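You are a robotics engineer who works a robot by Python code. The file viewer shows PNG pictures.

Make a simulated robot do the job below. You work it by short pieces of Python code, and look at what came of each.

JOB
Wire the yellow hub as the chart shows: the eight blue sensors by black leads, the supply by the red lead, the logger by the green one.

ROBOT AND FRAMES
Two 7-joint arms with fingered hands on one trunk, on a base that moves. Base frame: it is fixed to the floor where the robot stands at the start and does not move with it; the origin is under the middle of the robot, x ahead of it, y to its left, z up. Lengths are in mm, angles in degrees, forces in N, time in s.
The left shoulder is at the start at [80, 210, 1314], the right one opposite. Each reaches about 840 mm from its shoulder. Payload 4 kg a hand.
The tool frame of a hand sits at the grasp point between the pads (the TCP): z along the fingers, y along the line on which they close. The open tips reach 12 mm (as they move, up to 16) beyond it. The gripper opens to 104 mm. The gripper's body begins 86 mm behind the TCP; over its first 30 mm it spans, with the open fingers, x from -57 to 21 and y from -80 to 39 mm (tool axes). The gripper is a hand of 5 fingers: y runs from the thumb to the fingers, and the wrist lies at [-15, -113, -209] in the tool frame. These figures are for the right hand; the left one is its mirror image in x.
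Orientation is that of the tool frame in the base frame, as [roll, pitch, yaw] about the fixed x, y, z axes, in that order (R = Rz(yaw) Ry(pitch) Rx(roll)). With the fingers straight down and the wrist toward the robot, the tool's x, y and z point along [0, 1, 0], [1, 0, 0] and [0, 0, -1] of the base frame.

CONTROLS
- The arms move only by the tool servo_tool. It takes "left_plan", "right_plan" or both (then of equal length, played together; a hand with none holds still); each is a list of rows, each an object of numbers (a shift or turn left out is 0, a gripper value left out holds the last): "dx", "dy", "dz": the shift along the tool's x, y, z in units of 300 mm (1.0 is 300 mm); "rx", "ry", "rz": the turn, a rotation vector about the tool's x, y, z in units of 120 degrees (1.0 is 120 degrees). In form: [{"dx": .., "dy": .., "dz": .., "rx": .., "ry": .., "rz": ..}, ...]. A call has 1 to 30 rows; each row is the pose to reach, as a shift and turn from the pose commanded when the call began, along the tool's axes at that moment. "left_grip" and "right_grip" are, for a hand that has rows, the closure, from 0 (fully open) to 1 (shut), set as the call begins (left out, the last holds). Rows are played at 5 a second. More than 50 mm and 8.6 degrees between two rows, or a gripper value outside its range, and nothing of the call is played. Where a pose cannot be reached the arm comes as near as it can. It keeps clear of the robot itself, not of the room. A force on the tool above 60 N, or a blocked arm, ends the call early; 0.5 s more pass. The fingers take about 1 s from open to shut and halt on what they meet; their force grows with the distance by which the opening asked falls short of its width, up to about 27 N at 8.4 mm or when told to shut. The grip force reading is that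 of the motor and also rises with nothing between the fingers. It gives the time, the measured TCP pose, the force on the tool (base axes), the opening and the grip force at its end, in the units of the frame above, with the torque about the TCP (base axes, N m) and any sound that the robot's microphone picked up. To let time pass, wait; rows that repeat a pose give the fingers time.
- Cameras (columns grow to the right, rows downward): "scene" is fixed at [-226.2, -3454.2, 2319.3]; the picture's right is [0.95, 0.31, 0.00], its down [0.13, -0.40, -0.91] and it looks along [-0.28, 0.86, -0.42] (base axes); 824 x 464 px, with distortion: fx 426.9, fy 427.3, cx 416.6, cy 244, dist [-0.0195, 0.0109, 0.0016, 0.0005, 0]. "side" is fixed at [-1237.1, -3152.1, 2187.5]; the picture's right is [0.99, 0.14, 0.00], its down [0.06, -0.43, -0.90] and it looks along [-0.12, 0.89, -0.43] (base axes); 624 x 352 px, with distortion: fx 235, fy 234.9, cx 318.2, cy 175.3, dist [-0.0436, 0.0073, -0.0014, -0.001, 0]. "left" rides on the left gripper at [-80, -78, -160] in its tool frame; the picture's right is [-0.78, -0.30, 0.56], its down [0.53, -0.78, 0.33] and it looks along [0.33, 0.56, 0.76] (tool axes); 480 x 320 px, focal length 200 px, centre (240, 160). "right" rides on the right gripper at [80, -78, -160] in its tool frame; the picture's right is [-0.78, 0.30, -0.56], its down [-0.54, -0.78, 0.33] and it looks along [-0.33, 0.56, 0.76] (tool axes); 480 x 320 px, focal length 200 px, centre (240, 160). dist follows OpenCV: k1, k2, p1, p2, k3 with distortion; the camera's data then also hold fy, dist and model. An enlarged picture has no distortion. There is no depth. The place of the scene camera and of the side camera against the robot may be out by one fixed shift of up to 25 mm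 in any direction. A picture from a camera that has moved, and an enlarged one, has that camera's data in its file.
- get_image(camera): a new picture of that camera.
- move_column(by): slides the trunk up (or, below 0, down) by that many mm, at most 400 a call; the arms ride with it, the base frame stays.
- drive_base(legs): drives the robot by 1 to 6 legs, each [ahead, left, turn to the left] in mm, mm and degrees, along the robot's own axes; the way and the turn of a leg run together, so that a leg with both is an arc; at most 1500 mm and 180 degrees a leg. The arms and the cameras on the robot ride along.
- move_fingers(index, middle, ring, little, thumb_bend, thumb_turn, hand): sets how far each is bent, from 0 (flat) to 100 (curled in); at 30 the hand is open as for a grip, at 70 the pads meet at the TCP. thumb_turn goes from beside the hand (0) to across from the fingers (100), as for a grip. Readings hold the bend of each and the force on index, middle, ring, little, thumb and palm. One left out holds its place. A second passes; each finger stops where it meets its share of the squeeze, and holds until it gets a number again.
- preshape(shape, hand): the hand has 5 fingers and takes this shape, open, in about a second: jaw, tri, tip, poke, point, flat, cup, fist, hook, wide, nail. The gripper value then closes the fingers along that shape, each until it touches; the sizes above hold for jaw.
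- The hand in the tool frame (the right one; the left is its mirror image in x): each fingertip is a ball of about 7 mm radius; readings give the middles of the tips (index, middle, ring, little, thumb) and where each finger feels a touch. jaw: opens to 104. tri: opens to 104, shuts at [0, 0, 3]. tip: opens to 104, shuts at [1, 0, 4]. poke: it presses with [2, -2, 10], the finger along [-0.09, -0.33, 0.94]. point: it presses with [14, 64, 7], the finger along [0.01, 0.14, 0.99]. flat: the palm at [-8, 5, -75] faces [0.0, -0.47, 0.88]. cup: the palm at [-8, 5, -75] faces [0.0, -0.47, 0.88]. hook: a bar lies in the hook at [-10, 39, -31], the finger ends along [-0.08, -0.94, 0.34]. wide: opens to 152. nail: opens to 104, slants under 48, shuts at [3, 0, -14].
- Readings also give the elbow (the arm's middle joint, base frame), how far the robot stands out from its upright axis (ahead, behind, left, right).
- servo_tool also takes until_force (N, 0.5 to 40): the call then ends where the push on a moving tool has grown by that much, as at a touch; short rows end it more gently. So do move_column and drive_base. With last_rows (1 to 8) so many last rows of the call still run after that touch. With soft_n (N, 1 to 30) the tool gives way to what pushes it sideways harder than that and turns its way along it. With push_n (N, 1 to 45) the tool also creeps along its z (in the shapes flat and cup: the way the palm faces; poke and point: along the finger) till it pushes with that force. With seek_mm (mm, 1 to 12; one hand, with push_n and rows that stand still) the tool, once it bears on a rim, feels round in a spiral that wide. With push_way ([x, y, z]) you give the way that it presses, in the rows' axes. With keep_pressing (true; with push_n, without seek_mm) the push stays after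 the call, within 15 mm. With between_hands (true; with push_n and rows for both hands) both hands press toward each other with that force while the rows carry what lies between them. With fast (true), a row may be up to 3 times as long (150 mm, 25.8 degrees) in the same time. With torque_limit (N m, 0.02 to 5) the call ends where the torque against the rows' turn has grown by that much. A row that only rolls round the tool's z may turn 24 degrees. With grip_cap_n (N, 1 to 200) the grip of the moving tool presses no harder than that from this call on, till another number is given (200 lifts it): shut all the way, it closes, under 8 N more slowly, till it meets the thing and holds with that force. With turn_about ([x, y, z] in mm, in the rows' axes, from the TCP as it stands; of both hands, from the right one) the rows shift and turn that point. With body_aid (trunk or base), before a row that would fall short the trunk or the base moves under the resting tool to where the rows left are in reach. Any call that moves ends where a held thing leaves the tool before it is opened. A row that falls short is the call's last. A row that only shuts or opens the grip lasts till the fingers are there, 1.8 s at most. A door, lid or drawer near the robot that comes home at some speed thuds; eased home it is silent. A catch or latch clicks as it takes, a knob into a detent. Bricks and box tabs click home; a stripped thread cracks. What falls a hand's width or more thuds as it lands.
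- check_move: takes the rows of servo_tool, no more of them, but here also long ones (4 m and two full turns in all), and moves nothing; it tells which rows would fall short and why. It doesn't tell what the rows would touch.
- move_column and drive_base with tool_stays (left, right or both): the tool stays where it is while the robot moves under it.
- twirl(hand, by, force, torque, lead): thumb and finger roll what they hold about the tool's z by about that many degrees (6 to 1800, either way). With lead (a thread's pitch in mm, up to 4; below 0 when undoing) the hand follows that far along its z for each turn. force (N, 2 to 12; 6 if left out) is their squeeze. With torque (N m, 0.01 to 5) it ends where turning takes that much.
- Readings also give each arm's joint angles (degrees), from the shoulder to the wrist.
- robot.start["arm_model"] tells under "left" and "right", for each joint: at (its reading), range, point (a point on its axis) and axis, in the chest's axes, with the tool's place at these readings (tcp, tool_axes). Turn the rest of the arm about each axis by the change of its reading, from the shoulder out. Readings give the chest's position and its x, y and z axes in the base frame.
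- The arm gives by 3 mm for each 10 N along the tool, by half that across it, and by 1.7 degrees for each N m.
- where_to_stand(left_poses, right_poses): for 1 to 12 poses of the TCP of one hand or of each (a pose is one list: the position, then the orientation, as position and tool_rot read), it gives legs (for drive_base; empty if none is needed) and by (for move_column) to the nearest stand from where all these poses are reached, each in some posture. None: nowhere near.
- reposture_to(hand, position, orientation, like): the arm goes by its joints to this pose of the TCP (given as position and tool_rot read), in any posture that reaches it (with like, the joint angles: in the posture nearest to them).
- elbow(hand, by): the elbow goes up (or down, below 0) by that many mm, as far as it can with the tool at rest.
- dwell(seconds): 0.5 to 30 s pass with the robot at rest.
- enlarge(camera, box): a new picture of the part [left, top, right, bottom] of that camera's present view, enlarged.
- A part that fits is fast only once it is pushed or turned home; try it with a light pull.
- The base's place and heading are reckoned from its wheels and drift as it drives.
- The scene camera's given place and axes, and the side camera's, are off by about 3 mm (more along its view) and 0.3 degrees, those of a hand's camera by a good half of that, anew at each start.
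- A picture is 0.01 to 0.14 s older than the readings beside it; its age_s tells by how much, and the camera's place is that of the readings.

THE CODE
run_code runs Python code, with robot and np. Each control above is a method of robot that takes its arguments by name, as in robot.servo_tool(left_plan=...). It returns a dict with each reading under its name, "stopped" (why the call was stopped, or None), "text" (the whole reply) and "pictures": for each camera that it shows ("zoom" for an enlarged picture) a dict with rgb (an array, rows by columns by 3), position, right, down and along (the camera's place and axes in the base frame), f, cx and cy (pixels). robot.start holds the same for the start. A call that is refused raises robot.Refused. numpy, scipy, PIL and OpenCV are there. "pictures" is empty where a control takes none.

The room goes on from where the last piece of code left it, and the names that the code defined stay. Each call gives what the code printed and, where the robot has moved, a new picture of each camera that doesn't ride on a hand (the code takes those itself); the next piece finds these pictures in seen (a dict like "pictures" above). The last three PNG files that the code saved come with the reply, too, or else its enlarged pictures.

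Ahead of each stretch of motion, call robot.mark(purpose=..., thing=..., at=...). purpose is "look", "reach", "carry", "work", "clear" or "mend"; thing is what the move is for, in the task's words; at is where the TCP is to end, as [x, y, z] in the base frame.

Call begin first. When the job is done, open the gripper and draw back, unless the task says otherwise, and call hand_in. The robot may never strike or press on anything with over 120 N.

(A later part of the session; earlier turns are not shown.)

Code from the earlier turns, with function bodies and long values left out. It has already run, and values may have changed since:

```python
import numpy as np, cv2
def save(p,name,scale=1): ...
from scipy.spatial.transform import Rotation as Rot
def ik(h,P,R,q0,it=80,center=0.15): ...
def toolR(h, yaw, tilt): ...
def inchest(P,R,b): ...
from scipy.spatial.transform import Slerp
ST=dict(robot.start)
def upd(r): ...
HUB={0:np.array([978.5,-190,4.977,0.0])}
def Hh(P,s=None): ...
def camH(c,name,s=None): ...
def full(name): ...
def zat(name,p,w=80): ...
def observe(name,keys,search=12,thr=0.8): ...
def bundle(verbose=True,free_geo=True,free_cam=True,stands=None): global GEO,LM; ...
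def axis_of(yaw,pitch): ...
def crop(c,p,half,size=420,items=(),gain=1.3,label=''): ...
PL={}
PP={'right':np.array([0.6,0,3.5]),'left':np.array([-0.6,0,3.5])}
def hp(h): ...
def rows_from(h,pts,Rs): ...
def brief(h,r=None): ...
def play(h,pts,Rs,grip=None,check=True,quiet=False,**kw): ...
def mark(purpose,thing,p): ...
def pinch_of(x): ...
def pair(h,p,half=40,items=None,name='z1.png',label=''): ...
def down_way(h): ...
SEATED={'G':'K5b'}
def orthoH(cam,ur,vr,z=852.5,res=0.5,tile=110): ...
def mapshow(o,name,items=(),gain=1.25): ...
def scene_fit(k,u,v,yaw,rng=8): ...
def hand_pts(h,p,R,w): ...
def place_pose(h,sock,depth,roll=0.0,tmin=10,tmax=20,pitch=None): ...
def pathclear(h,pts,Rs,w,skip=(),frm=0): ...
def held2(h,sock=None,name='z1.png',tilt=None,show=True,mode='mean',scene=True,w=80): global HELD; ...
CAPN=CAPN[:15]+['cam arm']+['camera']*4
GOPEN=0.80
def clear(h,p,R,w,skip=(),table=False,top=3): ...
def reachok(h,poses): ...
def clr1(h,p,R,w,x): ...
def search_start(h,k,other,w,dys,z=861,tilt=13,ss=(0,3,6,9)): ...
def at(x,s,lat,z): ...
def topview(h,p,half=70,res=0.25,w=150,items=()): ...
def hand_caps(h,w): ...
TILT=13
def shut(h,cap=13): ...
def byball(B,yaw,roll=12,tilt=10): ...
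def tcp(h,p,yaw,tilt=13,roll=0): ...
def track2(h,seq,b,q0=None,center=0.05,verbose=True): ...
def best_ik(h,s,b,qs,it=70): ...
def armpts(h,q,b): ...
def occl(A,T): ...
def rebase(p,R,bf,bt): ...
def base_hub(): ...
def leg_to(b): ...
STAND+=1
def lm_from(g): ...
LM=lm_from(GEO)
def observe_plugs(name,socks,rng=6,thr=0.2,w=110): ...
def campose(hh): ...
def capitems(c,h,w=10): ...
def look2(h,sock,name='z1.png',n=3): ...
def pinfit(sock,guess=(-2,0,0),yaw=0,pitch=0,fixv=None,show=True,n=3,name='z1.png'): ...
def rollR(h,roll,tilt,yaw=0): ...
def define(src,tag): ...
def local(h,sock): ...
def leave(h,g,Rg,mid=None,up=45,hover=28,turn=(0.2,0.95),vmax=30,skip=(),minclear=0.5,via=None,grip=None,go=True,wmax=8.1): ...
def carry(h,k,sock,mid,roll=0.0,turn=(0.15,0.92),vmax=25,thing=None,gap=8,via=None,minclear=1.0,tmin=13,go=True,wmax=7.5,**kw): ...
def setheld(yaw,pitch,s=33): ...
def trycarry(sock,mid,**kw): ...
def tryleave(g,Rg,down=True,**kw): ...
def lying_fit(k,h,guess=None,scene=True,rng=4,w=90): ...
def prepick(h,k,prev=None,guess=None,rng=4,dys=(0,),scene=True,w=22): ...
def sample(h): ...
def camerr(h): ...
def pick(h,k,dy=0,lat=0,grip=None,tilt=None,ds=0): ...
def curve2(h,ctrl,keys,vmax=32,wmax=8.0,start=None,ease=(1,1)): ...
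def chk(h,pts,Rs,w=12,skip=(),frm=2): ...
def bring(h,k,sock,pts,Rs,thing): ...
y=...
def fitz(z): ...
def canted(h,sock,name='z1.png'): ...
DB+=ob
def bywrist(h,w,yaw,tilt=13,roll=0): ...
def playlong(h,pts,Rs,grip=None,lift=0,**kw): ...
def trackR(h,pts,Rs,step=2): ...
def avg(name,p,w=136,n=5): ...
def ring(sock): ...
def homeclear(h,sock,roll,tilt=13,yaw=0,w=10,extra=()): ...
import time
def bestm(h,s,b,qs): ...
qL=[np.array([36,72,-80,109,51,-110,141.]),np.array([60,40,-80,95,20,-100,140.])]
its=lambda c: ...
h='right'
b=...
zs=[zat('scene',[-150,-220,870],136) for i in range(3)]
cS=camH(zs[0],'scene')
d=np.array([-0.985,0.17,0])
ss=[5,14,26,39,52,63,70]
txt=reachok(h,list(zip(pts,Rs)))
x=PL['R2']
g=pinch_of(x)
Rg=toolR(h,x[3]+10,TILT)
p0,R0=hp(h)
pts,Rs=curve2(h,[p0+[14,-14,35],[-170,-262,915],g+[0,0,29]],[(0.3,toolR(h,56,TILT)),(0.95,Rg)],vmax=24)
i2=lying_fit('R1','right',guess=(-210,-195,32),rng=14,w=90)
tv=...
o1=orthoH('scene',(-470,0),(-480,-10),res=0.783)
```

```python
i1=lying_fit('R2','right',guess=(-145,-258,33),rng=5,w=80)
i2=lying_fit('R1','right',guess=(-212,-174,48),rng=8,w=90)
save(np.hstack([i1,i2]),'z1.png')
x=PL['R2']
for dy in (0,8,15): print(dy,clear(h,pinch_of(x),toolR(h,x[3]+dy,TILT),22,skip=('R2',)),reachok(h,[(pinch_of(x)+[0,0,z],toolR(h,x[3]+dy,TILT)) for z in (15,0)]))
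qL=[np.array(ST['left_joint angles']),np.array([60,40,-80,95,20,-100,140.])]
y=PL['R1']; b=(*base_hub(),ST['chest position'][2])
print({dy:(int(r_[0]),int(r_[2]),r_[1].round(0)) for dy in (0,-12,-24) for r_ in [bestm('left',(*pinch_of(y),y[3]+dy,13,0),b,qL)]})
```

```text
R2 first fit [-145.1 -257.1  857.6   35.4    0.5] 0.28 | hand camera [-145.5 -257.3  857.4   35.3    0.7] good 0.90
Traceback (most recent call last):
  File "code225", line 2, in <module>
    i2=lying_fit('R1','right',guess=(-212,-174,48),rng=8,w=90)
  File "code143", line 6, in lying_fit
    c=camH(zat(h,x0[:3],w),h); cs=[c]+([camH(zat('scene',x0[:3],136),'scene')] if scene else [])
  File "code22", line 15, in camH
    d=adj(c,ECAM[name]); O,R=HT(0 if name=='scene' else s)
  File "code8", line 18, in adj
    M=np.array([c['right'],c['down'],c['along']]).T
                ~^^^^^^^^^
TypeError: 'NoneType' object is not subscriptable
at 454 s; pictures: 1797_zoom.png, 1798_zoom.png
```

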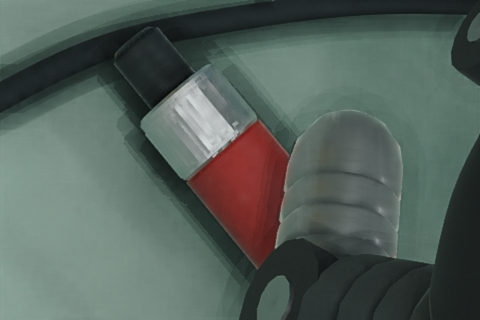

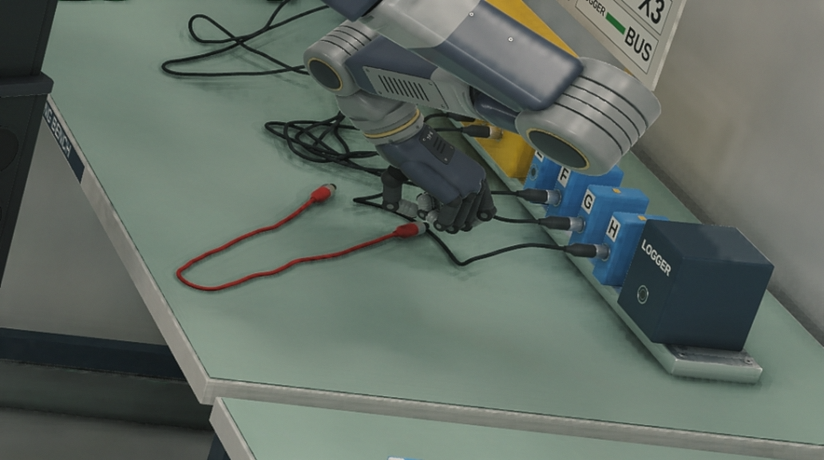

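```python
def descend(h,g,Rg,grip=None,until=3.5):
    p0,R0=hp(h); sl=Slerp([0,1],Rot.from_matrix([R0,Rg])); z0=p0[2]
    need=max(np.linalg.norm(g[:2]-p0[:2])/5.0,np.degrees(Rot.from_matrix(R0.T@Rg).magnitude())/5.0)
    zs=list(np.arange(z0-3,864,-4.8)); n=max(1,sum(z>874 for z in zs))
    if need>n:
        n=int(np.ceil(need)); zs=list(np.linspace(z0,min(z0,877),n+1)[1:])+list(np.arange(min(z0,877)-4.4,864,-4.6))
    zs+=[862,859.7,858,856.8,855.8]
    pts=[np.r_[p0[:2]+(g[:2]-p0[:2])*min(1,(i+1)/n),z] for i,z in enumerate(zs)]; Rs=[sl(min(1,(i+1)/n)).as_matrix() for i in range(len(zs))]
    return play(h,pts,Rs,grip=grip,until_force=until)
def pick(h,k,dy=0,lat=0,grip=None,tilt=None,ds=0,zmax=861.8):
    sample(h); ce=camerr(h); x=PL[k]; a=axis_of(x[3],0); g=pinch_of(x)+lat*np.array([-a[1],a[0],0])-ds*a-np.r_[ce[:2],0]; Rg=toolR(h,x[3]+dy,TILT if tilt is None else tilt)
    r=descend(h,g,Rg,grip=grip)
    if hp(h)[0][2]>zmax: print('TOO HIGH'); pair(h,g); return False
    shut(h); sample(h); held2(h,scene=False,show=True); return HELD['good']>0.4
scene_fit('R1',-212,-174,48,rng=10)
x=PL['R2']
for dy in (0,8,15): print(dy,clear(h,pinch_of(x),toolR(h,x[3]+dy,TILT),22,skip=('R2',)),reachok(h,[(pinch_of(x)+[0,0,z],toolR(h,x[3]+dy,TILT)) for z in (20,0)]))
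qL=[np.array(ST['left_joint angles']),np.array([60,40,-80,95,20,-100,140.])]
y=PL['R1']; b=(*base_hub(),ST['chest position'][2])
print({dy:(int(r_[0]),int(r_[2]),r_[1].round(0)) for dy in (0,-12,-24) for r_ in [bestm('left',(*pinch_of(y),y[3]+dy,13,0),b,qL)]})
CUR=k='R2'
mark('reach','red lead plug',pinch_of(x))
print(pick(h,k,dy=5))
```

```text
R1 [-213.5 -184.1  857.4   47.3    3.1] 0.31
0 [(29.9, 'in G', 'index base'), (42.2, 'R1', 'thumb base'), (56.9, 'in H', 'index base')] every row is in reach
8 [(24.5, 'in G', 'index base'), (42.3, 'R1', 'thumb mid'), (56.9, 'in F', 'index base')] every row is in reach
15 [(20.6, 'in G', 'index base'), (42.7, 'R1', 'thumb mid'), (52.4, 'in F', 'index base')] every row is in reach
{0: (0, 521, array([ -84.,   48.,   58.,   52.,  -65., -114.,  158.])), -12: (-12, 506, array([ -82.,   39.,   40.,   58.,  -53., -115.,  151.])), -24: (-30, 489, array([ -73.,   32.,   15.,   64.,  -38., -115.,  147.]))}
right t=456.8 pinch [-150.3 -261.3  857.6] yaw/tilt/roll [40.6 13.1  0.1] F [0.6 0.5 2.1] T [0.03 0.03 0.01] w 21.6 gf 0.0
   tips [3.0, 17.5, -14.0] [2.8, -18.0, -14.9] ff [0.1, 0.0, 0.0, 0.0, 2.4, 0.0] q [  39   50 -120  108   15 -110  157] elbow [-183. -500. 1079.]
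   >> right_touch: [-, -, -, -, [-2.2, -19.5, -8.1]] | right joints allow a turn about the tool's z of: [20.0, -360.0] | stopped in row 12 (right hand): the force on the tool changed by as much as was asked; the commanded pose now lies on the row's line, as far along as the tool got
right t=458.3 pinch [-149.6 -260.9  857.8] yaw/tilt/roll [40.6 13.1  0.2] F [-0.3  0.1  1.9] T [-0.02 -0.01  0.  ] w 9.9 gf 9.0
   tips [3.0, 12.0, -12.9] [3.3, -14.5, -15.2] ff [6.4, 0.1, 0.1, 0.0, 6.2, 0.0] q [  39   50 -120  108   15 -110  157] elbow [-183. -500. 1079.]
   >> left_mean force: [0.08, 0.2, 0.17] | right_mean force: [-0.09, 0.38, 1.23] | right_touch: [[2.5, 8.2, -13.0], -, -, -, [2.3, -8.4, -14.6]] | right joints allow a turn about the tool's z of: [20.0, -360.0]
held: tip [-126.4 -240.2  857.5] yaw,pitch [40.1  0.6] good 0.75 grip pt [-0.9  0.6] s 31.0 in-hand yaw,pitch [ 0.5 12.5]  
True
at 458 s; pictures: scene, side, z1.png
```

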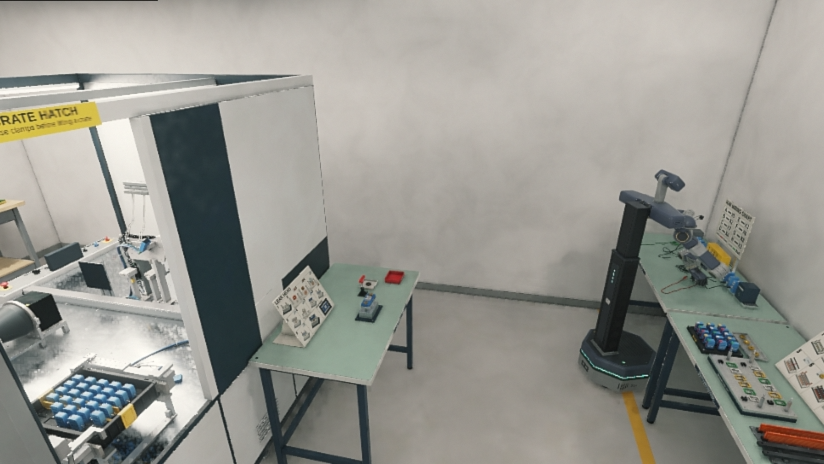

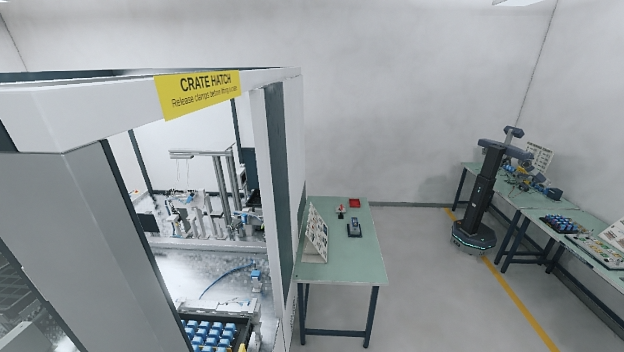

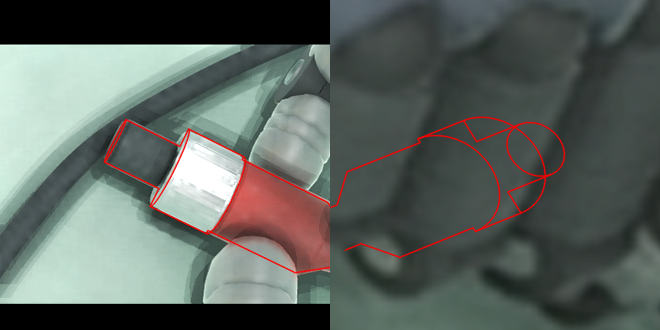

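```python
print(ST['stands out'], Hh(ST['left_elbow']).round(0), Hh(ST['right_elbow']).round(0), hp('left')[0].round(0))
B=(-515,235,3); lg=leg_to(B); print(lg)
b0=base_hub()
def ride(p,b1,dz=0):
    R0_=Rot.from_euler('z',b1[2]-b0[2],degrees=True).as_matrix(); q=R0_@(np.asarray(p,float)-[b0[0],b0[1],0]); return q+[b1[0],b1[1],dz]
print('left elbow',ride(Hh(ST['left_elbow']),B,82).round(0),'left pinch',ride(hp('left')[0],B,82).round(0))
p0,R0=hp(h)
for e,yw in (([-225,-275,935],50),([-225,-290,935],55),([-215,-290,930],45)):
    pts,Rs=curve2(h,[p0+[-10,-6,40],e],[(0.2,None),(1,toolR(h,yw,TILT))],vmax=24)
    print(e,chk(h,pts,Rs,skip=('R2',)),ride(e,B,82).round(0)); trackR(h,pts,Rs)
```

```text
[477.0, 270.0, 466.0, 433.0] [-408.  232. 1166.] [-183. -500. 1079.] [-177.   71. 1042.]
[129.7, 463.9, -17.6]
left elbow [-239.  647. 1248.] left pinch [ -68.  423. 1124.]
[-225, -275, 935] (8, [(44.4, 'in G', 'index base', 2), (51.8, 'R1', 'thumb mid', 2)], 'right hand would fall short: row 5, 6, 7, 8 (row 5: joint 6, 7 at its end (1 is at the shoulder); short by 9.0 mm and 1.0 degrees; another posture of the arm reaches the ') [-218.  108. 1017.]
[(0, 3), (16, 0), (53, 0), (74, 0), (74, 0)] [  37.   47. -122.  130.   13. -115.  157.]
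[-225, -290, 935] (8, [(45.2, 'in G', 'index base', 2), (54.0, 'R1', 'thumb mid', 2)], 'right hand would fall short: row 8 (row 8: joint 6, 7 at its end (1 is at the shoulder); short by 6.0 mm and 1.0 degrees; another posture of the arm reaches the last pose') [-222.   93. 1017.]
[(0, 3), (14, 0), (39, 0), (44, 0), (45, 0)] [  46.   49. -131.  133.    6. -115.  151.]
[-215, -290, 930] (7, [(48.9, 'in G', 'index base', 2), (56.6, 'R1', 'thumb mid', 2)], 'right hand would fall short: row 5, 6, 7 (row 5: joint 6, 7 at its end (1 is at the shoulder); short by 16.0 mm and 1.0 degrees; another posture of the arm reaches the la') [-213.   90. 1012.]
[(0, 3), (19, 0), (57, 0), (69, 0), (66, 0)] [  41.   49. -123.  129.   14. -115.  159.]
at 458 s; pictures: scene, side
```

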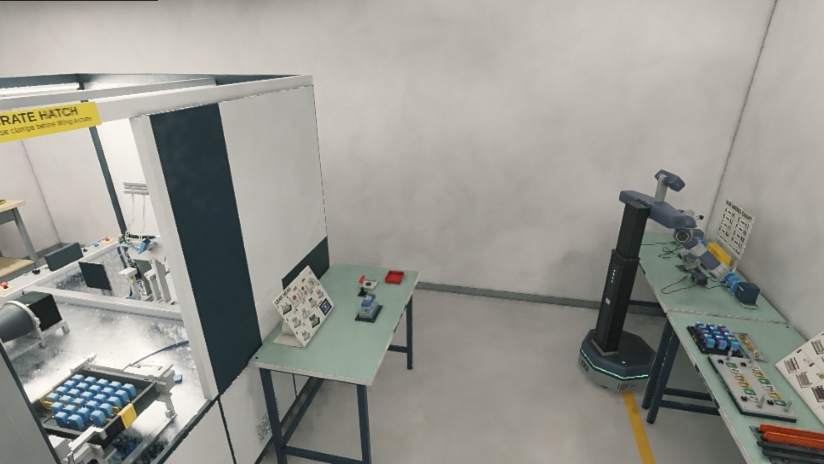

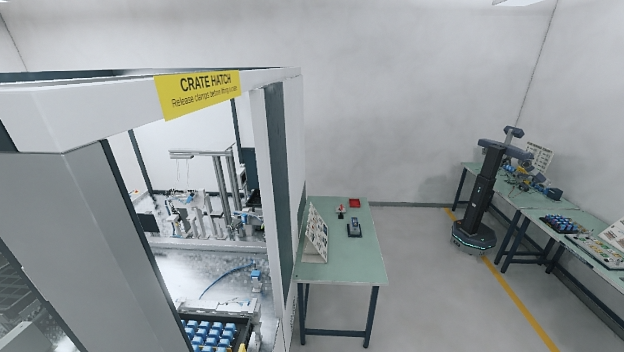

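```python
def beste(h,s,b,qs):
    P1,R1=tcp(h,s[:3],*s[3:]); p,r=inchest(P1,R1,b); best=None; Rb=Rot.from_euler('z',b[2],degrees=True).as_matrix()
    for q0 in qs:
        q,e,mg,pts=ik(h,p,r,q0,it=60); sc=mg if e<1 else -e
        if best is None or sc>best[0]: best=(int(sc),int(np.linalg.norm(pts[5]-pts[1])),int((Rb@(pts[3]+[6,0,0]))[1]+b[1]))
    return best
qR=[np.array([38,65,-122,115,28,-105,160.]),np.array([12,21,-48,83,-18,-106,124.])]
qL=[np.array([36,72,-80,109,51,-110,141.]),np.array([30,30,-60,90,10,-100,130.])]
PR={'POWER':(-10,104,919,0,16,3),'park':(-360,160,857,20,13,0),'R1':(-240,-190,857,47,13,0),'E':(-10,-174,904,0,13,-3),'BUS':(-10,-104,949,0,13,37),'LOGGER':(-10,-450,904,0,13,5),'G':(-360,-30,857,40,13,0)}
PLf={'X1':(-10,75,967,0,13,30),'SUPPLY':(-10,450,904,0,13,5),'R2':(-360,160,857,10,13,0),'K8':(160,328,839,-85,15,10),'Ga':(-90,425,857,40,13,0),'Gb':(-98,467,857,12,13,0),'lay':(-360,-30,857,0,13,0)}
t0=time.time()
for bxy in [(-490,60,0),(-490,130,0),(-490,130,8),(-520,130,0)]:
  for z in (1300,1400):
    b=(*bxy,z)
    print(b,'R',{k_:beste('right',s,b,qR)[:2] for k_,s in PR.items()})
    print('          L',{k_:beste('left',s,b,qL) for k_,s in PLf.items()})
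print(time.time()-t0)
```

```text
(-490, 60, 0, 1300) R {'POWER': (7, 520), 'park': (-52, 472), 'R1': (15, 262), 'E': (13, 412), 'BUS': (20, 363), 'LOGGER': (37, 443), 'G': (18, 315)}
          L {'X1': (6, 409, 313), 'SUPPLY': (25, 400, 357), 'R2': (12, 347, 194), 'K8': (32, 560, 407), 'Ga': (7, 430, 301), 'Gb': (33, 382, 272), 'lay': (-55, 487, 152)}
(-490, 60, 0, 1400) R {'POWER': (21, 565), 'park': (-3, 534), 'R1': (23, 360), 'E': (26, 472), 'BUS': (31, 411), 'LOGGER': (54, 496), 'G': (22, 401)}
          L {'X1': (20, 448, 260), 'SUPPLY': (41, 459, 344), 'R2': (17, 427, 173), 'K8': (-117, 599, 322), 'Ga': (23, 496, 306), 'Gb': (47, 456, 275), 'lay': (-18, 547, 138)}
(-490, 130, 0, 1300) R {'POWER': (6, 475), 'park': (17, 416), 'R1': (20, 273), 'E': (20, 401), 'BUS': (27, 365), 'LOGGER': (43, 479), 'G': (11, 284)}
          L {'X1': (7, 448, 320), 'SUPPLY': (19, 392, 408), 'R2': (12, 398, 222), 'K8': (37, 550, 458), 'Ga': (1, 431, 352), 'Gb': (25, 375, 332), 'lay': (-2, 549, 149)}
(-490, 130, 0, 1400) R {'POWER': (19, 524), 'park': (22, 485), 'R1': (25, 369), 'E': (34, 463), 'BUS': (35, 413), 'LOGGER': (46, 529), 'G': (14, 377)}
          L {'X1': (21, 483, 282), 'SUPPLY': (35, 452, 399), 'R2': (11, 469, 209), 'K8': (-48, 599, 373), 'Ga': (17, 497, 357), 'Gb': (40, 450, 337), 'lay': (-68, 599, 109)}
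(-490, 130, 8, 1300) R {'POWER': (4, 448), 'park': (16, 410), 'R1': (13, 274), 'E': (22, 377), 'BUS': (28, 342), 'LOGGER': (44, 468), 'G': (8, 288)}
          L {'X1': (11, 476, 323), 'SUPPLY': (18, 418, 434), 'R2': (14, 406, 210), 'K8': (23, 576, 437), 'Ga': (2, 456, 353), 'Gb': (20, 398, 382), 'lay': (-4, 557, 150)}
(-490, 130, 8, 1400) R {'POWER': (16, 499), 'park': (19, 479), 'R1': (19, 370), 'E': (36, 442), 'BUS': (26, 392), 'LOGGER': (48, 519), 'G': (12, 380)}
          L {'X1': (24, 510, 282), 'SUPPLY': (34, 475, 422), 'R2': (13, 476, 203), 'K8': (-181, 599, 349), 'Ga': (18, 519, 359), 'Gb': (34, 469, 384), 'lay': (-109, 599, 105)}
(-520, 130, 0, 1300) R {'POWER': (8, 496), 'park': (-66, 412), 'R1': (27, 279), 'E': (20, 427), 'BUS': (28, 393), 'LOGGER': (45, 501), 'G': (12, 278)}
          L {'X1': (11, 471, 321), 'SUPPLY': (19, 418, 423), 'R2': (14, 399, 206), 'K8': (23, 576, 430), 'Ga': (3, 455, 346), 'Gb': (21, 398, 370), 'lay': (0, 549, 148)}
(-520, 130, 0, 1400) R {'POWER': (22, 543), 'park': (1, 483), 'R1': (31, 374), 'E': (34, 485), 'BUS': (37, 438), 'LOGGER': (38, 549), 'G': (16, 373)}
          L {'X1': (24, 505, 278), 'SUPPLY': (35, 474, 413), 'R2': (14, 470, 200), 'K8': (-182, 599, 347), 'Ga': (19, 518, 353), 'Gb': (36, 469, 372), 'lay': (-62, 599, 108)}
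10.86943507194519
at 458 s; pictures: none, as the robot has not moved
```

```python
B=(-487,115,0); p0,R0=hp(h)
e=np.array([-180,-288,915.])
pts,Rs=curve2(h,[p0+[-8,-6,36],e],[(0.15,None),(1,toolR(h,58,TILT))],vmax=22)
c_=chk(h,pts,Rs,skip=('R2',)); print(c_,ride(e,B,100).round(0),'left',ride(hp('left')[0],B,100).round(0),ride(Hh(ST['left_elbow']),B,100).round(0))
if c_[2].startswith('every'):
    mark('carry','red lead plug, over to the supply side',[-360,170,857])
    r=play(h,pts,Rs)
    r=upd(robot.move_column(by=100)); brief(h,r)
    print(ST['chest position'])
    held2(h,scene=False)
    o1=orthoH('scene',(-470,0),(-520,300),res=1.0); mapshow(o1,'z2.png',gain=1.5)
```

```text
(7, [(34.4, 'in G', 'index base', 2), (56.3, 'in H', 'index base', 2)], 'every row is in reach') [-159.  -56. 1015.] left [ -30.  279. 1142.] [-189.  512. 1266.]
right t=460.0 pinch [-179.6 -289.3  913.2] yaw/tilt/roll [57.4 13.  -0.1] F [-1.3  0.4 -0.3] T [0.01 0.02 0.01] w 10.0 gf 6.2
   tips [3.1, 12.2, -14.9] [3.3, -14.5, -15.2] ff [5.2, 0.0, 0.0, 0.0, 5.1, 0.0] q [  47   61 -131  128   13 -107  151] elbow [-165. -541. 1132.]
   >> right_touch: [[3.4, 6.7, -14.4], -, -, -, [1.6, -8.0, -15.1]] | right joints allow a turn about the tool's z of: [30.0, -30.0]
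right t=461.7 pinch [-179.4 -287.7 1013.5] yaw/tilt/roll [57.6 12.8 -0.2] F [ 0.7 -0.3 -0.5] T [ 0.01  0.01 -0.02] w 10.0 gf 6.2
   tips [3.1, 12.2, -14.9] [3.3, -14.5, -15.2] ff [5.2, 0.1, 0.0, 0.0, 5.2, 0.0] q [  47   61 -131  128   13 -107  151] elbow [-162. -539. 1232.]
   >> right_touch: [[3.6, 7.5, -12.8], -, -, -, [2.4, -8.4, -15.0]]
[460.4, -482.0, 1365.5]
held: tip [-162.8 -261.  1013.7] yaw,pitch [55.8  1. ] good 0.69 grip pt [-1.2  0.4] s 31.4 in-hand yaw,pitch [ 1.9 11.8]
at 462 s; pictures: scene, side, z1.png, z2.png
```

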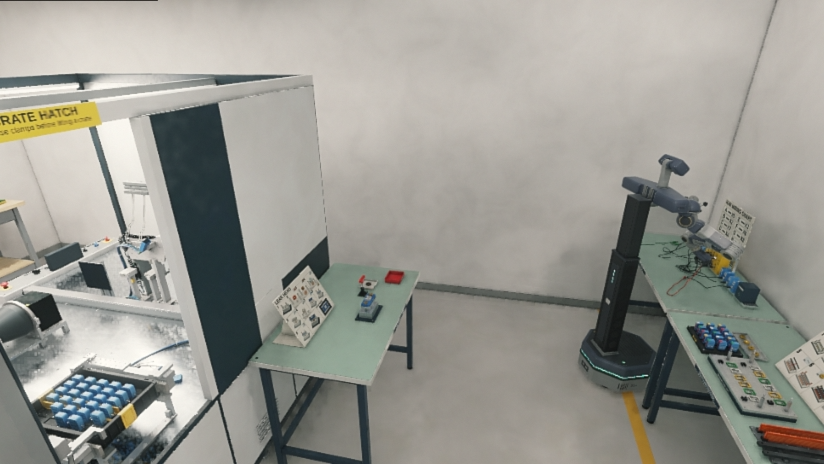

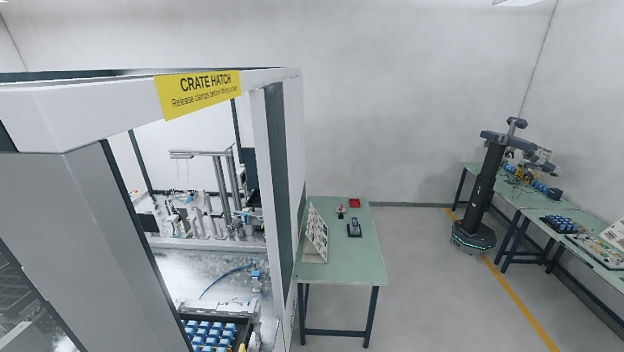

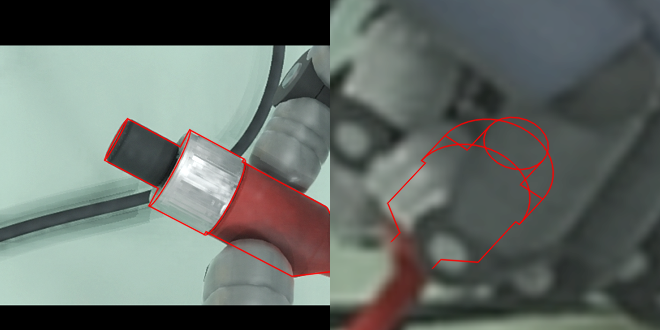

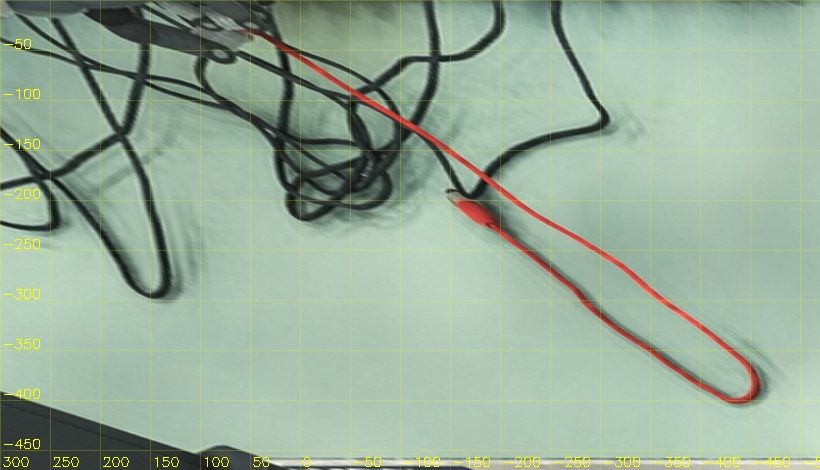

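```python
B=(-498,118,3); lg=leg_to(B); print(lg)
mark('carry','red lead plug, over to the supply side',[-360,170,857])
r=upd(robot.drive_base(legs=[lg])); print(r['stopped'],[l for l in r['text'].split('\n') if 'heard' in l or 'bump' in l]); STAND+=1; HUB[STAND]=HUB[STAND-1].copy()
brief('right',r); print(base_hub())
keys=[k_ for k_ in LM if not k_.startswith('p') and k_ not in SEATED]
print(keys)
obL,imL=observe('left',keys,search=14); obR,imR=observe('right',keys,search=14)
save(np.hstack([cv2.resize(full(c_)['rgb'],(720,480)) for c_ in ('left','right')]),'z1.png')
o1=orthoH('scene',(-470,0),(-520,500),res=1.0); mapshow(o1,'z2.png',gain=1.5)
```

```text
[122.3, 345.4, -17.6]
None []
right t=464.6 pinch [-159.7  -34.5 1014.1] yaw/tilt/roll [40.3 12.9 -0.3] F [-0.   0.8 -0.4] T [0.   0.03 0.02] w 10.3 gf 5.9
   tips [3.1, 12.2, -14.9] [3.3, -14.5, -15.2] ff [5.1, 0.0, 0.0, 0.1, 5.1, 0.0] q [  47   61 -131  128   13 -107  151] elbow [-220. -282. 1232.]
   >> right_touch: [[3.5, 7.3, -14.0], -, -, -, [3.1, -8.2, -14.5]]
[-496.7722757   117.41864312    3.3474268 ]
['X1', 'POWER', 'BUS', 'SUPPLY', 'LOGGER', 'ledD', 'ledC', 'ledB', 'ledA', 'E', 'ledE', 'ledF', 'ledG', 'ledH']
left POWER 0.63 [-13.4 -11. ] | left SUPPLY 0.42 [7.  4.4] | left ledD 0.91 [-4.2 -1. ] | left ledC 0.91 [-4.2 -1.2] | left ledB 0.91 [-4.4 -1.2] | left ledA 0.92 [-4.2 -1.2] | 
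right X1 0.92 [-3.8  1.2] | right POWER 0.91 [-3.8  1.2] | right BUS 0.9 [-3.6  0.8] | right LOGGER 0.29 [-3.8 -0. ] | right E 0.92 [-3.4  0.8] | right ledE 0.93 [-4.   0.6] | right ledF 0.94 [-4.   0.4] | right ledG 0.95 [-4.   0.4] | right ledH 0.95 [-4.   0.4] |
at 465 s; pictures: scene, side, z1.png, z2.png
```

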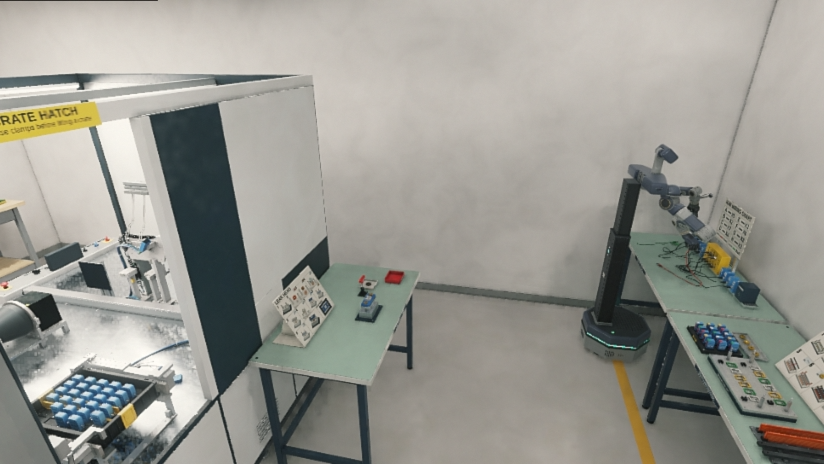

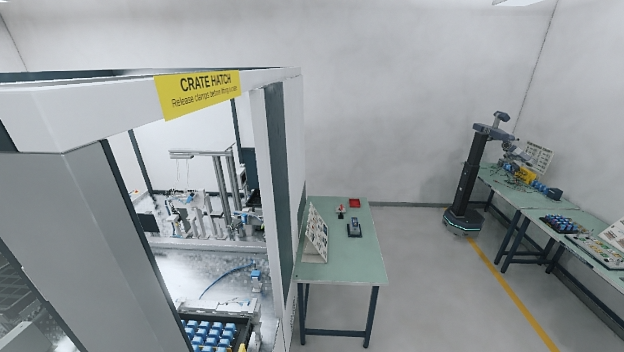

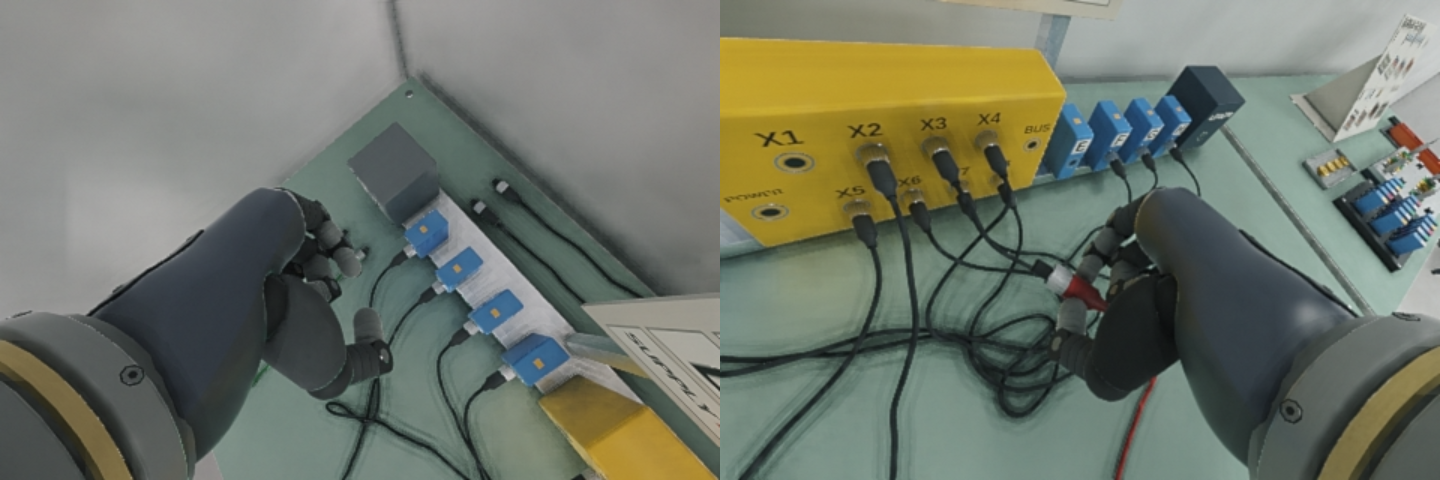

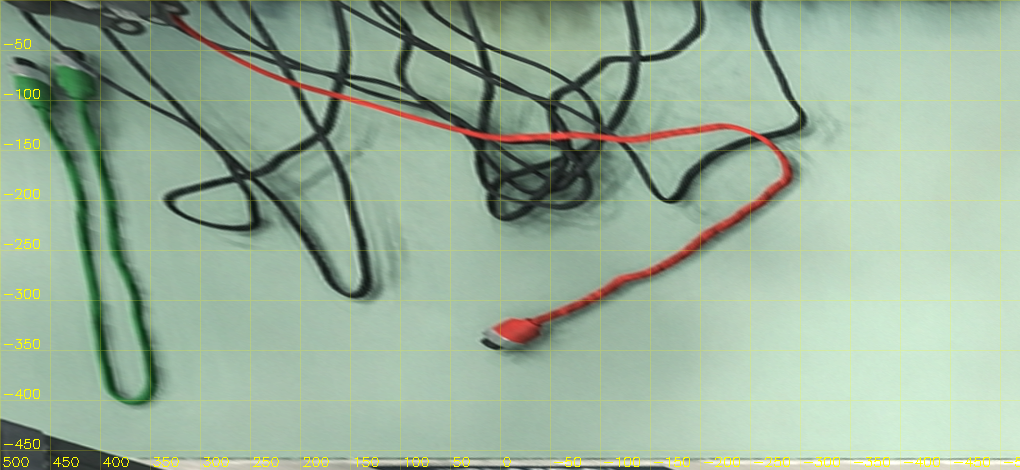

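```python
DB+=obL+obR; bundle(free_geo=False); print(HUB[STAND],base_hub())
ob2,_=observe('left',['ledD','ledC','ledB','ledA'],search=6); ob3,_=observe('right',['X1','POWER','BUS','E','ledE','ledF','ledH'],search=6)
sample('left'); sample('right')
held2(h,scene=True)
for roll in (0,3):
    e,Re=place_pose(h,'POWER',-9,roll,tmin=14)
    p0,R0=hp(h)
    pts,Rs=curve2(h,[[-125,50,1030],e+[-22,8,60],e],[(0.75,Re)],vmax=26)
    print(roll,e.round(0),chk(h,pts,Rs,skip=('R2','R1'))); trackR(h,pts,Rs)
print(hp('left')[0],Hh(ST['left_elbow']))
```

```text
n 174 rms 0.13 max 1.11 pG GEO [ 42.92 904.55 967.46 103.8  919.48 949.41 173.66  61.89 449.48  23.09 949.91  -0.05] sd z 0.0
left [-0.01 -0.03 -0.   -0.15 -1.41 -0.17] [0.04 0.03 0.03 0.29 0.29 0.2 ]
right [ 0.13  0.08 -0.05  0.13 -0.84  0.43] [0.04 0.03 0.03 0.35 0.33 0.22]
HUB [ 980.23 -185.88    5.53    0.  ] [0.41 0.4  0.06] last pic noise [(('left', 464.6), [-0.03, -0.01, 0.01, -0.16, 0.35, 0.02]), (('right', 464.6), [-0.0, -0.03, 0.04, -0.15, -0.41, -0.27])]
[ 980.23333847 -185.87752846    5.53192725    0.        ] [-497.13337363  113.22873601    3.36807275]
left ledD 0.91 [-0.4 -0.6] | left ledC 0.91 [-0.4 -0.6] | left ledB 0.91 [-0.4 -0.6] | left ledA 0.92 [-0.2 -0.6] | 
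right X1 0.92 [0.2 1.2] | right POWER 0.91 [0.2 1.2] | right BUS 0.9 [0.6 0.8] | right E 0.93 [0.8 1. ] | right ledE 0.93 [-0.   0.6] | right ledF 0.94 [-0.   0.6] | right ledH 0.96 [-0.   0.4] | 
held: tip [-134.9  -20.3 1015.3] yaw,pitch [35.7  2.6] good 0.69 grip pt [-0.2  0.3] s 31.1 in-hand yaw,pitch [ 4.8 10.2] scene: -2.5 along the ray (score 0.15) unused 
0 [-40. 104. 918.] (12, [(9.2, 'in X2', 'index base', 8), (9.9, 'in X5', 'index mid', 11)], 'every row is in reach')
[(0, 5), (42, 0), (55, 0), (24, 0), (0, 2), (0, 7), (0, 8)] [  -6.   48.  -84.   62.   25. -107.  163.]
3 [-40. 104. 918.] (12, [(7.6, 'in X2', 'index base', 8), (9.0, 'in X5', 'index mid', 11)], 'every row is in reach')
[(0, 5), (36, 0), (50, 0), (23, 0), (0, 3), (0, 8), (0, 8)] [  -3.   45.  -80.   65.   20. -106.  161.]
[ -52.68649022  303.34704225 1141.26455758] [-222.14104662  527.24760042 1269.9       ]
at 465 s; pictures: scene, side, z1.png
```

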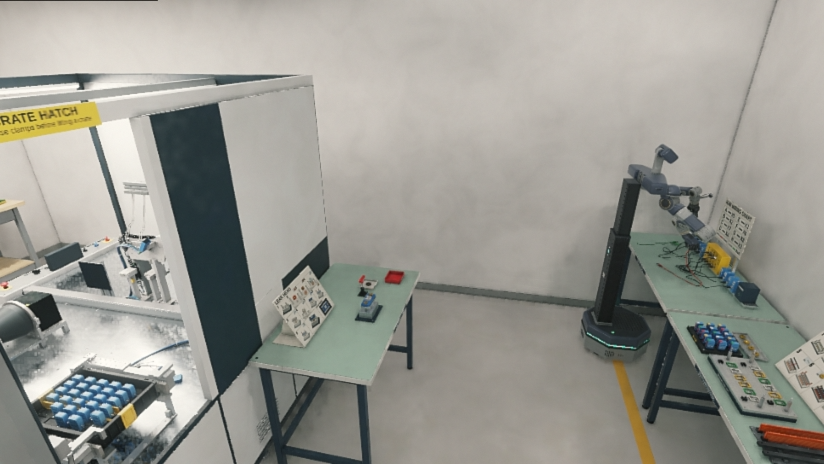

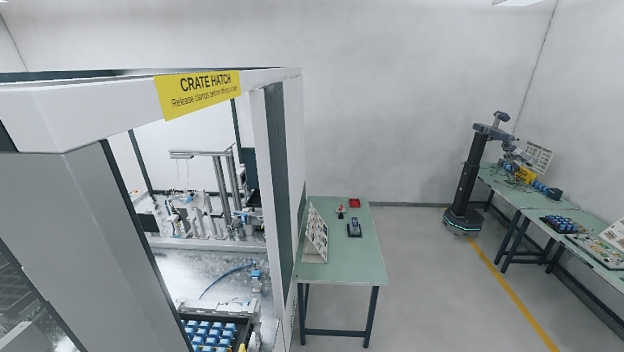

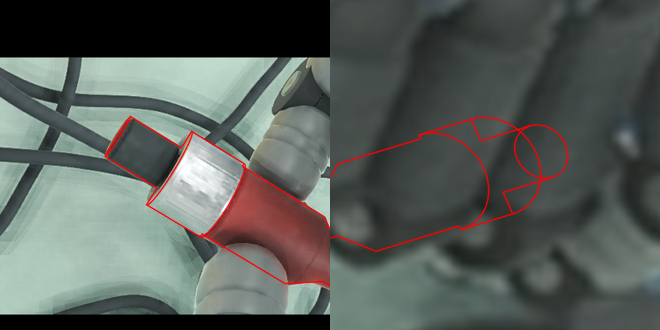

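```python
print(CAPN)
i1=lying_fit('K8a','left',scene=False,w=60); i2=lying_fit('K8b','left',scene=False,w=60)
tv=topview('left',np.r_[130,300,853],half=120,res=0.4,w=200)
save(np.hstack([tv[:600],np.vstack([i1,i2])[:600]]),'z1.png')
o2=orthoH('scene',(60,230),(-300,520),res=0.7); mapshow(o2,'z2.png',gain=1.5)
```

```text
['index tip', 'index mid', 'index base', 'thumb tip', 'thumb mid', 'thumb base', 'middle', 'middle base', 'ring', 'ring base', 'little', 'little base', 'knuckles', 'palm', 'wrist', 'cam arm', 'camera', 'camera', 'camera', 'camera']
K8a first fit [118.4 348.7 857.4  94.9   1.2] 0.34 | hand camera [118.3 348.6 857.4  94.8   1.5] good 0.88
K8b first fit [162.2 352.  857.4  95.1   1.3] 0.36 | hand camera [162.1 351.9 857.4  95.2   1.6] good 0.86
at 465 s; pictures: z1.png, z2.png
```

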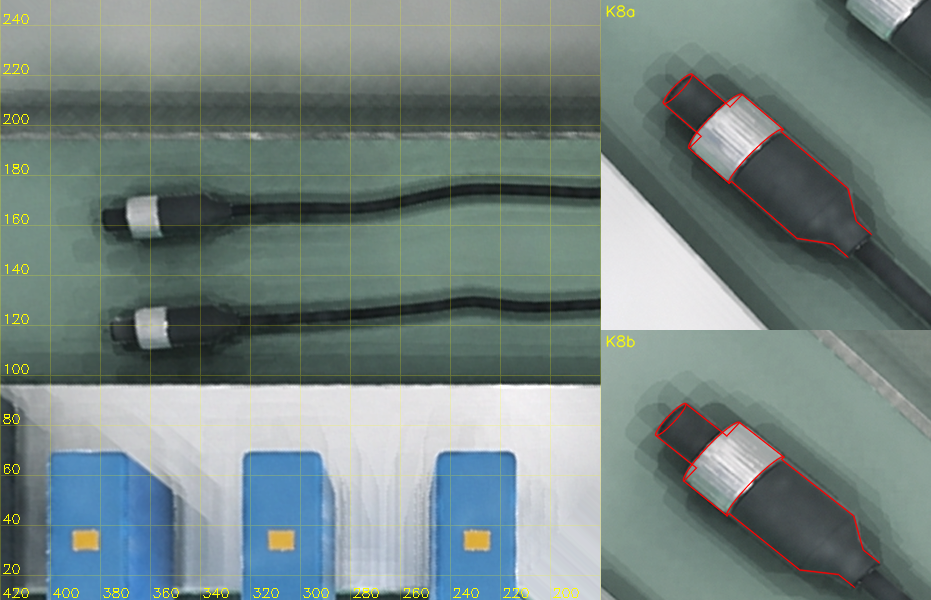

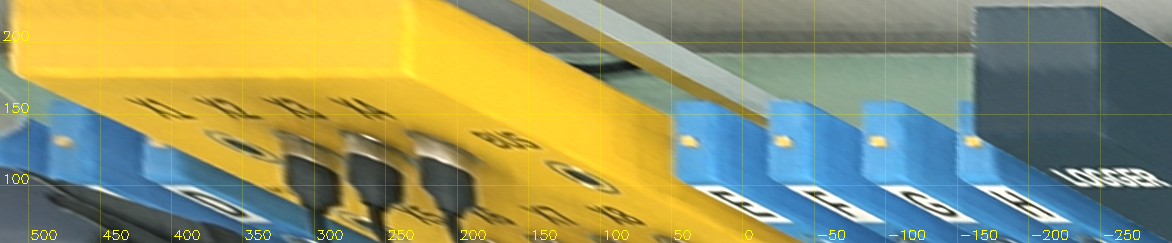

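```python
def resample(pts,Rs,n,start):
    P=np.array([start[0]]+list(pts)); t=np.arange(len(P))/(len(P)-1); sl=Slerp(t,Rot.from_matrix([start[1]]+list(Rs))); tt=np.arange(1,n+1)/n
    return list(np.array([np.interp(tt,t,P[:,i]) for i in range(3)]).T),list(sl(tt).as_matrix())
def handgap(pL,RL,pR,RR):
    A,ra,_=hand_pts('left',pL,RL,22); B_,rb,_=hand_pts('right',pR,RR,12); return (np.linalg.norm(A[:,None]-B_[None],axis=2)-ra[:,None]-rb[None]).min()
def seqof(h,pts,Rs):
    out=[]
    for p_,R_ in zip(pts,Rs):
        z_,x_,y_=Rot.from_matrix(R_@toolR(h,0,0).T).as_euler('ZXY',degrees=True); out.append((*p_,z_,-y_,x_*(1 if h=='right' else -1)))
    return out
h='right'; e,Re=place_pose(h,'POWER',-9,2,tmin=14)
pR,RR=curve2(h,[[-140,45,1010],e+[-26,10,52],e],[(0.35,toolR(h,25,14)),(0.85,Re)],vmax=24)
eL=np.array([45,410,1060.]); pL,RL=curve2('left',[[-30,380,1130],eL],[(1,tcp('left',eL,-78,10,12)[1])],vmax=24)
print(len(pR),len(pL)); n=max(len(pR),len(pL))
pR,RR=resample(pR,RR,n,hp('right')); pL,RL=resample(pL,RL,n,hp('left'))
print([round(handgap(a,b_,c,d)) for a,b_,c,d in zip(pL,RL,pR,RR)])
print(pathclear('right',pR,RR,12,skip=('R1','R2')),pathclear('left',pL,RL,22))
print(robot.check_move(left_plan=rows_from('left',pL,RL),right_plan=rows_from('right',pR,RR))['text'].split('\n')[0])
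track2('left',seqof('left',pL,RL)[1::2],(*base_hub(),ST['chest position'][2])); trackR('right',pR,RR)
```

```text
13 11
[196, 193, 188, 186, 184, 179, 177, 174, 170, 164, 165, 167, 169]
[(7.6, 'in X2', 'index base', 8), (9.3, 'in X5', 'index mid', 12), (27.6, 'in D', 'thumb mid', 12)] [(71.6, 'supply', 'index mid', 12), (82.8, 'chart', 'camera', 0), (105.5, 'A', 'index tip', 12)]
every row is in reach
   [ -48.  318. 1138.  -18.   13.   15.] err 0.0 margin 5 wrist 308 [  42.   74.  -83.  111.   52. -109.  134.] elbow [-238.  548. 1281.]
   [ -34.  345. 1129.  -30.   12.   14.] err 0.0 margin 18 wrist 312 [ 50.  78. -88. 110.  54. -96. 118.] elbow [-268.  577. 1302.]
   [ -15.  370. 1114.  -44.   12.   14.] err 0.0 margin 31 wrist 330 [ 56.  79. -91. 106.  55. -84.  99.] elbow [-293.  592. 1308.]
   [   7.  389. 1095.  -57.   11.   13.] err 0.0 margin 41 wrist 359 [ 58.  78. -93.  99.  57. -73.  79.] elbow [-304.  597. 1303.]
   [  29.  403. 1075.  -69.   10.   12.] err 0.0 margin 48 wrist 393 [ 58.  76. -94.  91.  61. -65.  59.] elbow [-304.  594. 1294.]
   [  43.  409. 1062.  -77.   10.   12.] err 0.0 margin 49 wrist 416 [ 57.  74. -93.  85.  64. -61.  46.] elbow [-299.  590. 1286.]
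[(0, 5), (14, 0), (38, 0), (37, 0), (14, 0), (0, 4), (0, 7), (0, 6)] [  -7.   39.  -68.   64.    8. -108.  155.]
at 465 s; pictures: scene, side
```

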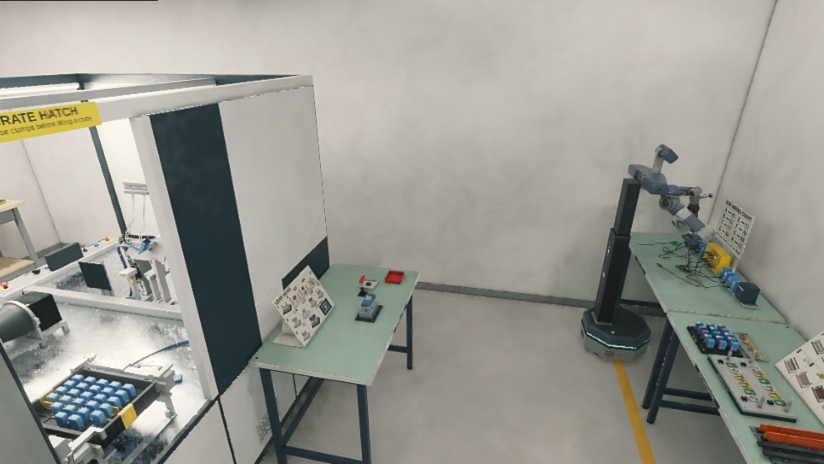

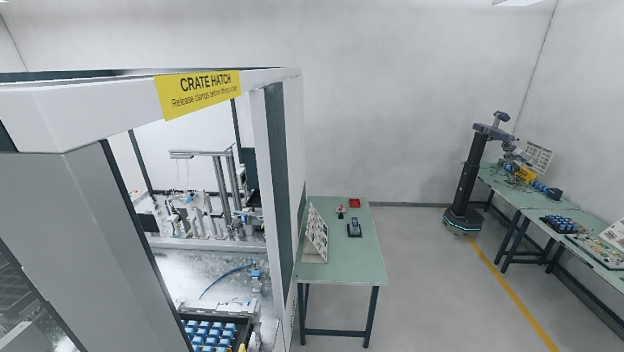

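```python
cL=camH(full('left'),'left')
for uv in [(262,10),(266,30),(270,48)]:
    d=cL['along']+cL['right']*(uv[0]-cL['cx'])/cL['f']+cL['down']*(uv[1]-cL['cy'])/cL['f']; t=(215-cL['position'][0])/d[0]; print((cL['position']+t*d).round(0))
eL=np.array([75,345,1050.]); pL,RL=curve2('left',[[20,330,1120],eL],[(1,tcp('left',eL,-72,14,14)[1])],vmax=24)
pL,RL=resample(pL,RL,n,hp('left'))
print([round(handgap(a,b_,c,d)) for a,b_,c,d in zip(pL,RL,pR,RR)], round(handgap(*hp('left'),pR[-1],RR[-1])))
wr=lambda h,p,R: p+R@(np.array([-15*(1 if h=='right' else -1),-113,-209.])-PP[h])
print([int(np.linalg.norm(hand_pts('left',a,b_,22)[0]-wr('right',c,d),axis=1).min()) for a,b_,c,d in zip(pL,RL,pR,RR)])
print(pathclear('left',pL,RL,22))
print(robot.check_move(left_plan=rows_from('left',pL,RL),right_plan=rows_from('right',pR,RR))['text'].split('\n')[0])
track2('left',seqof('left',pL,RL)[1::2],(*base_hub(),ST['chest position'][2])); print(ST['stands out'])
```

```text
[215. 685. 925.]
[215. 684. 866.]
[215. 681. 803.]
[193, 185, 174, 166, 157, 150, 142, 135, 131, 128, 128, 130, 131] 40
[325, 315, 300, 288, 276, 259, 243, 228, 217, 209, 205, 205, 205]
[(57.3, 'chart', 'camera', 6), (77.6, 'supply', 'ring', 12), (92.2, 'A', 'index tip', 12)]
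every row is in reach
   [ -40.  308. 1137.  -17.   13.   15.] err 0.0 margin 5 wrist 317 [  39.   74.  -83.  109.   52. -109.  135.] elbow [-229.  539. 1280.]
   [ -13.  317. 1125.  -29.   13.   15.] err 0.0 margin 17 wrist 334 [ 43.  76. -87. 105.  52. -98. 122.] elbow [-240.  554. 1293.]
   [  15.  327. 1108.  -41.   14.   15.] err 0.0 margin 29 wrist 357 [ 46.  77. -90.  99.  52. -85. 106.] elbow [-250.  562. 1296.]
   [  40.  335. 1087.  -53.   14.   14.] err 0.0 margin 40 wrist 386 [ 47.  75. -91.  92.  54. -75.  88.] elbow [-256.  565. 1290.]
   [  62.  341. 1065.  -65.   14.   14.] err 0.0 margin 48 wrist 416 [ 46.  73. -92.  85.  58. -66.  71.] elbow [-256.  562. 1281.]
   [  73.  345. 1052.  -71.   14.   14.] err 0.0 margin 52 wrist 435 [ 45.  72. -91.  80.  60. -62.  60.] elbow [-254.  557. 1273.]
[477.0, 270.0, 467.0, 484.0]
at 465 s; pictures: scene, side
```

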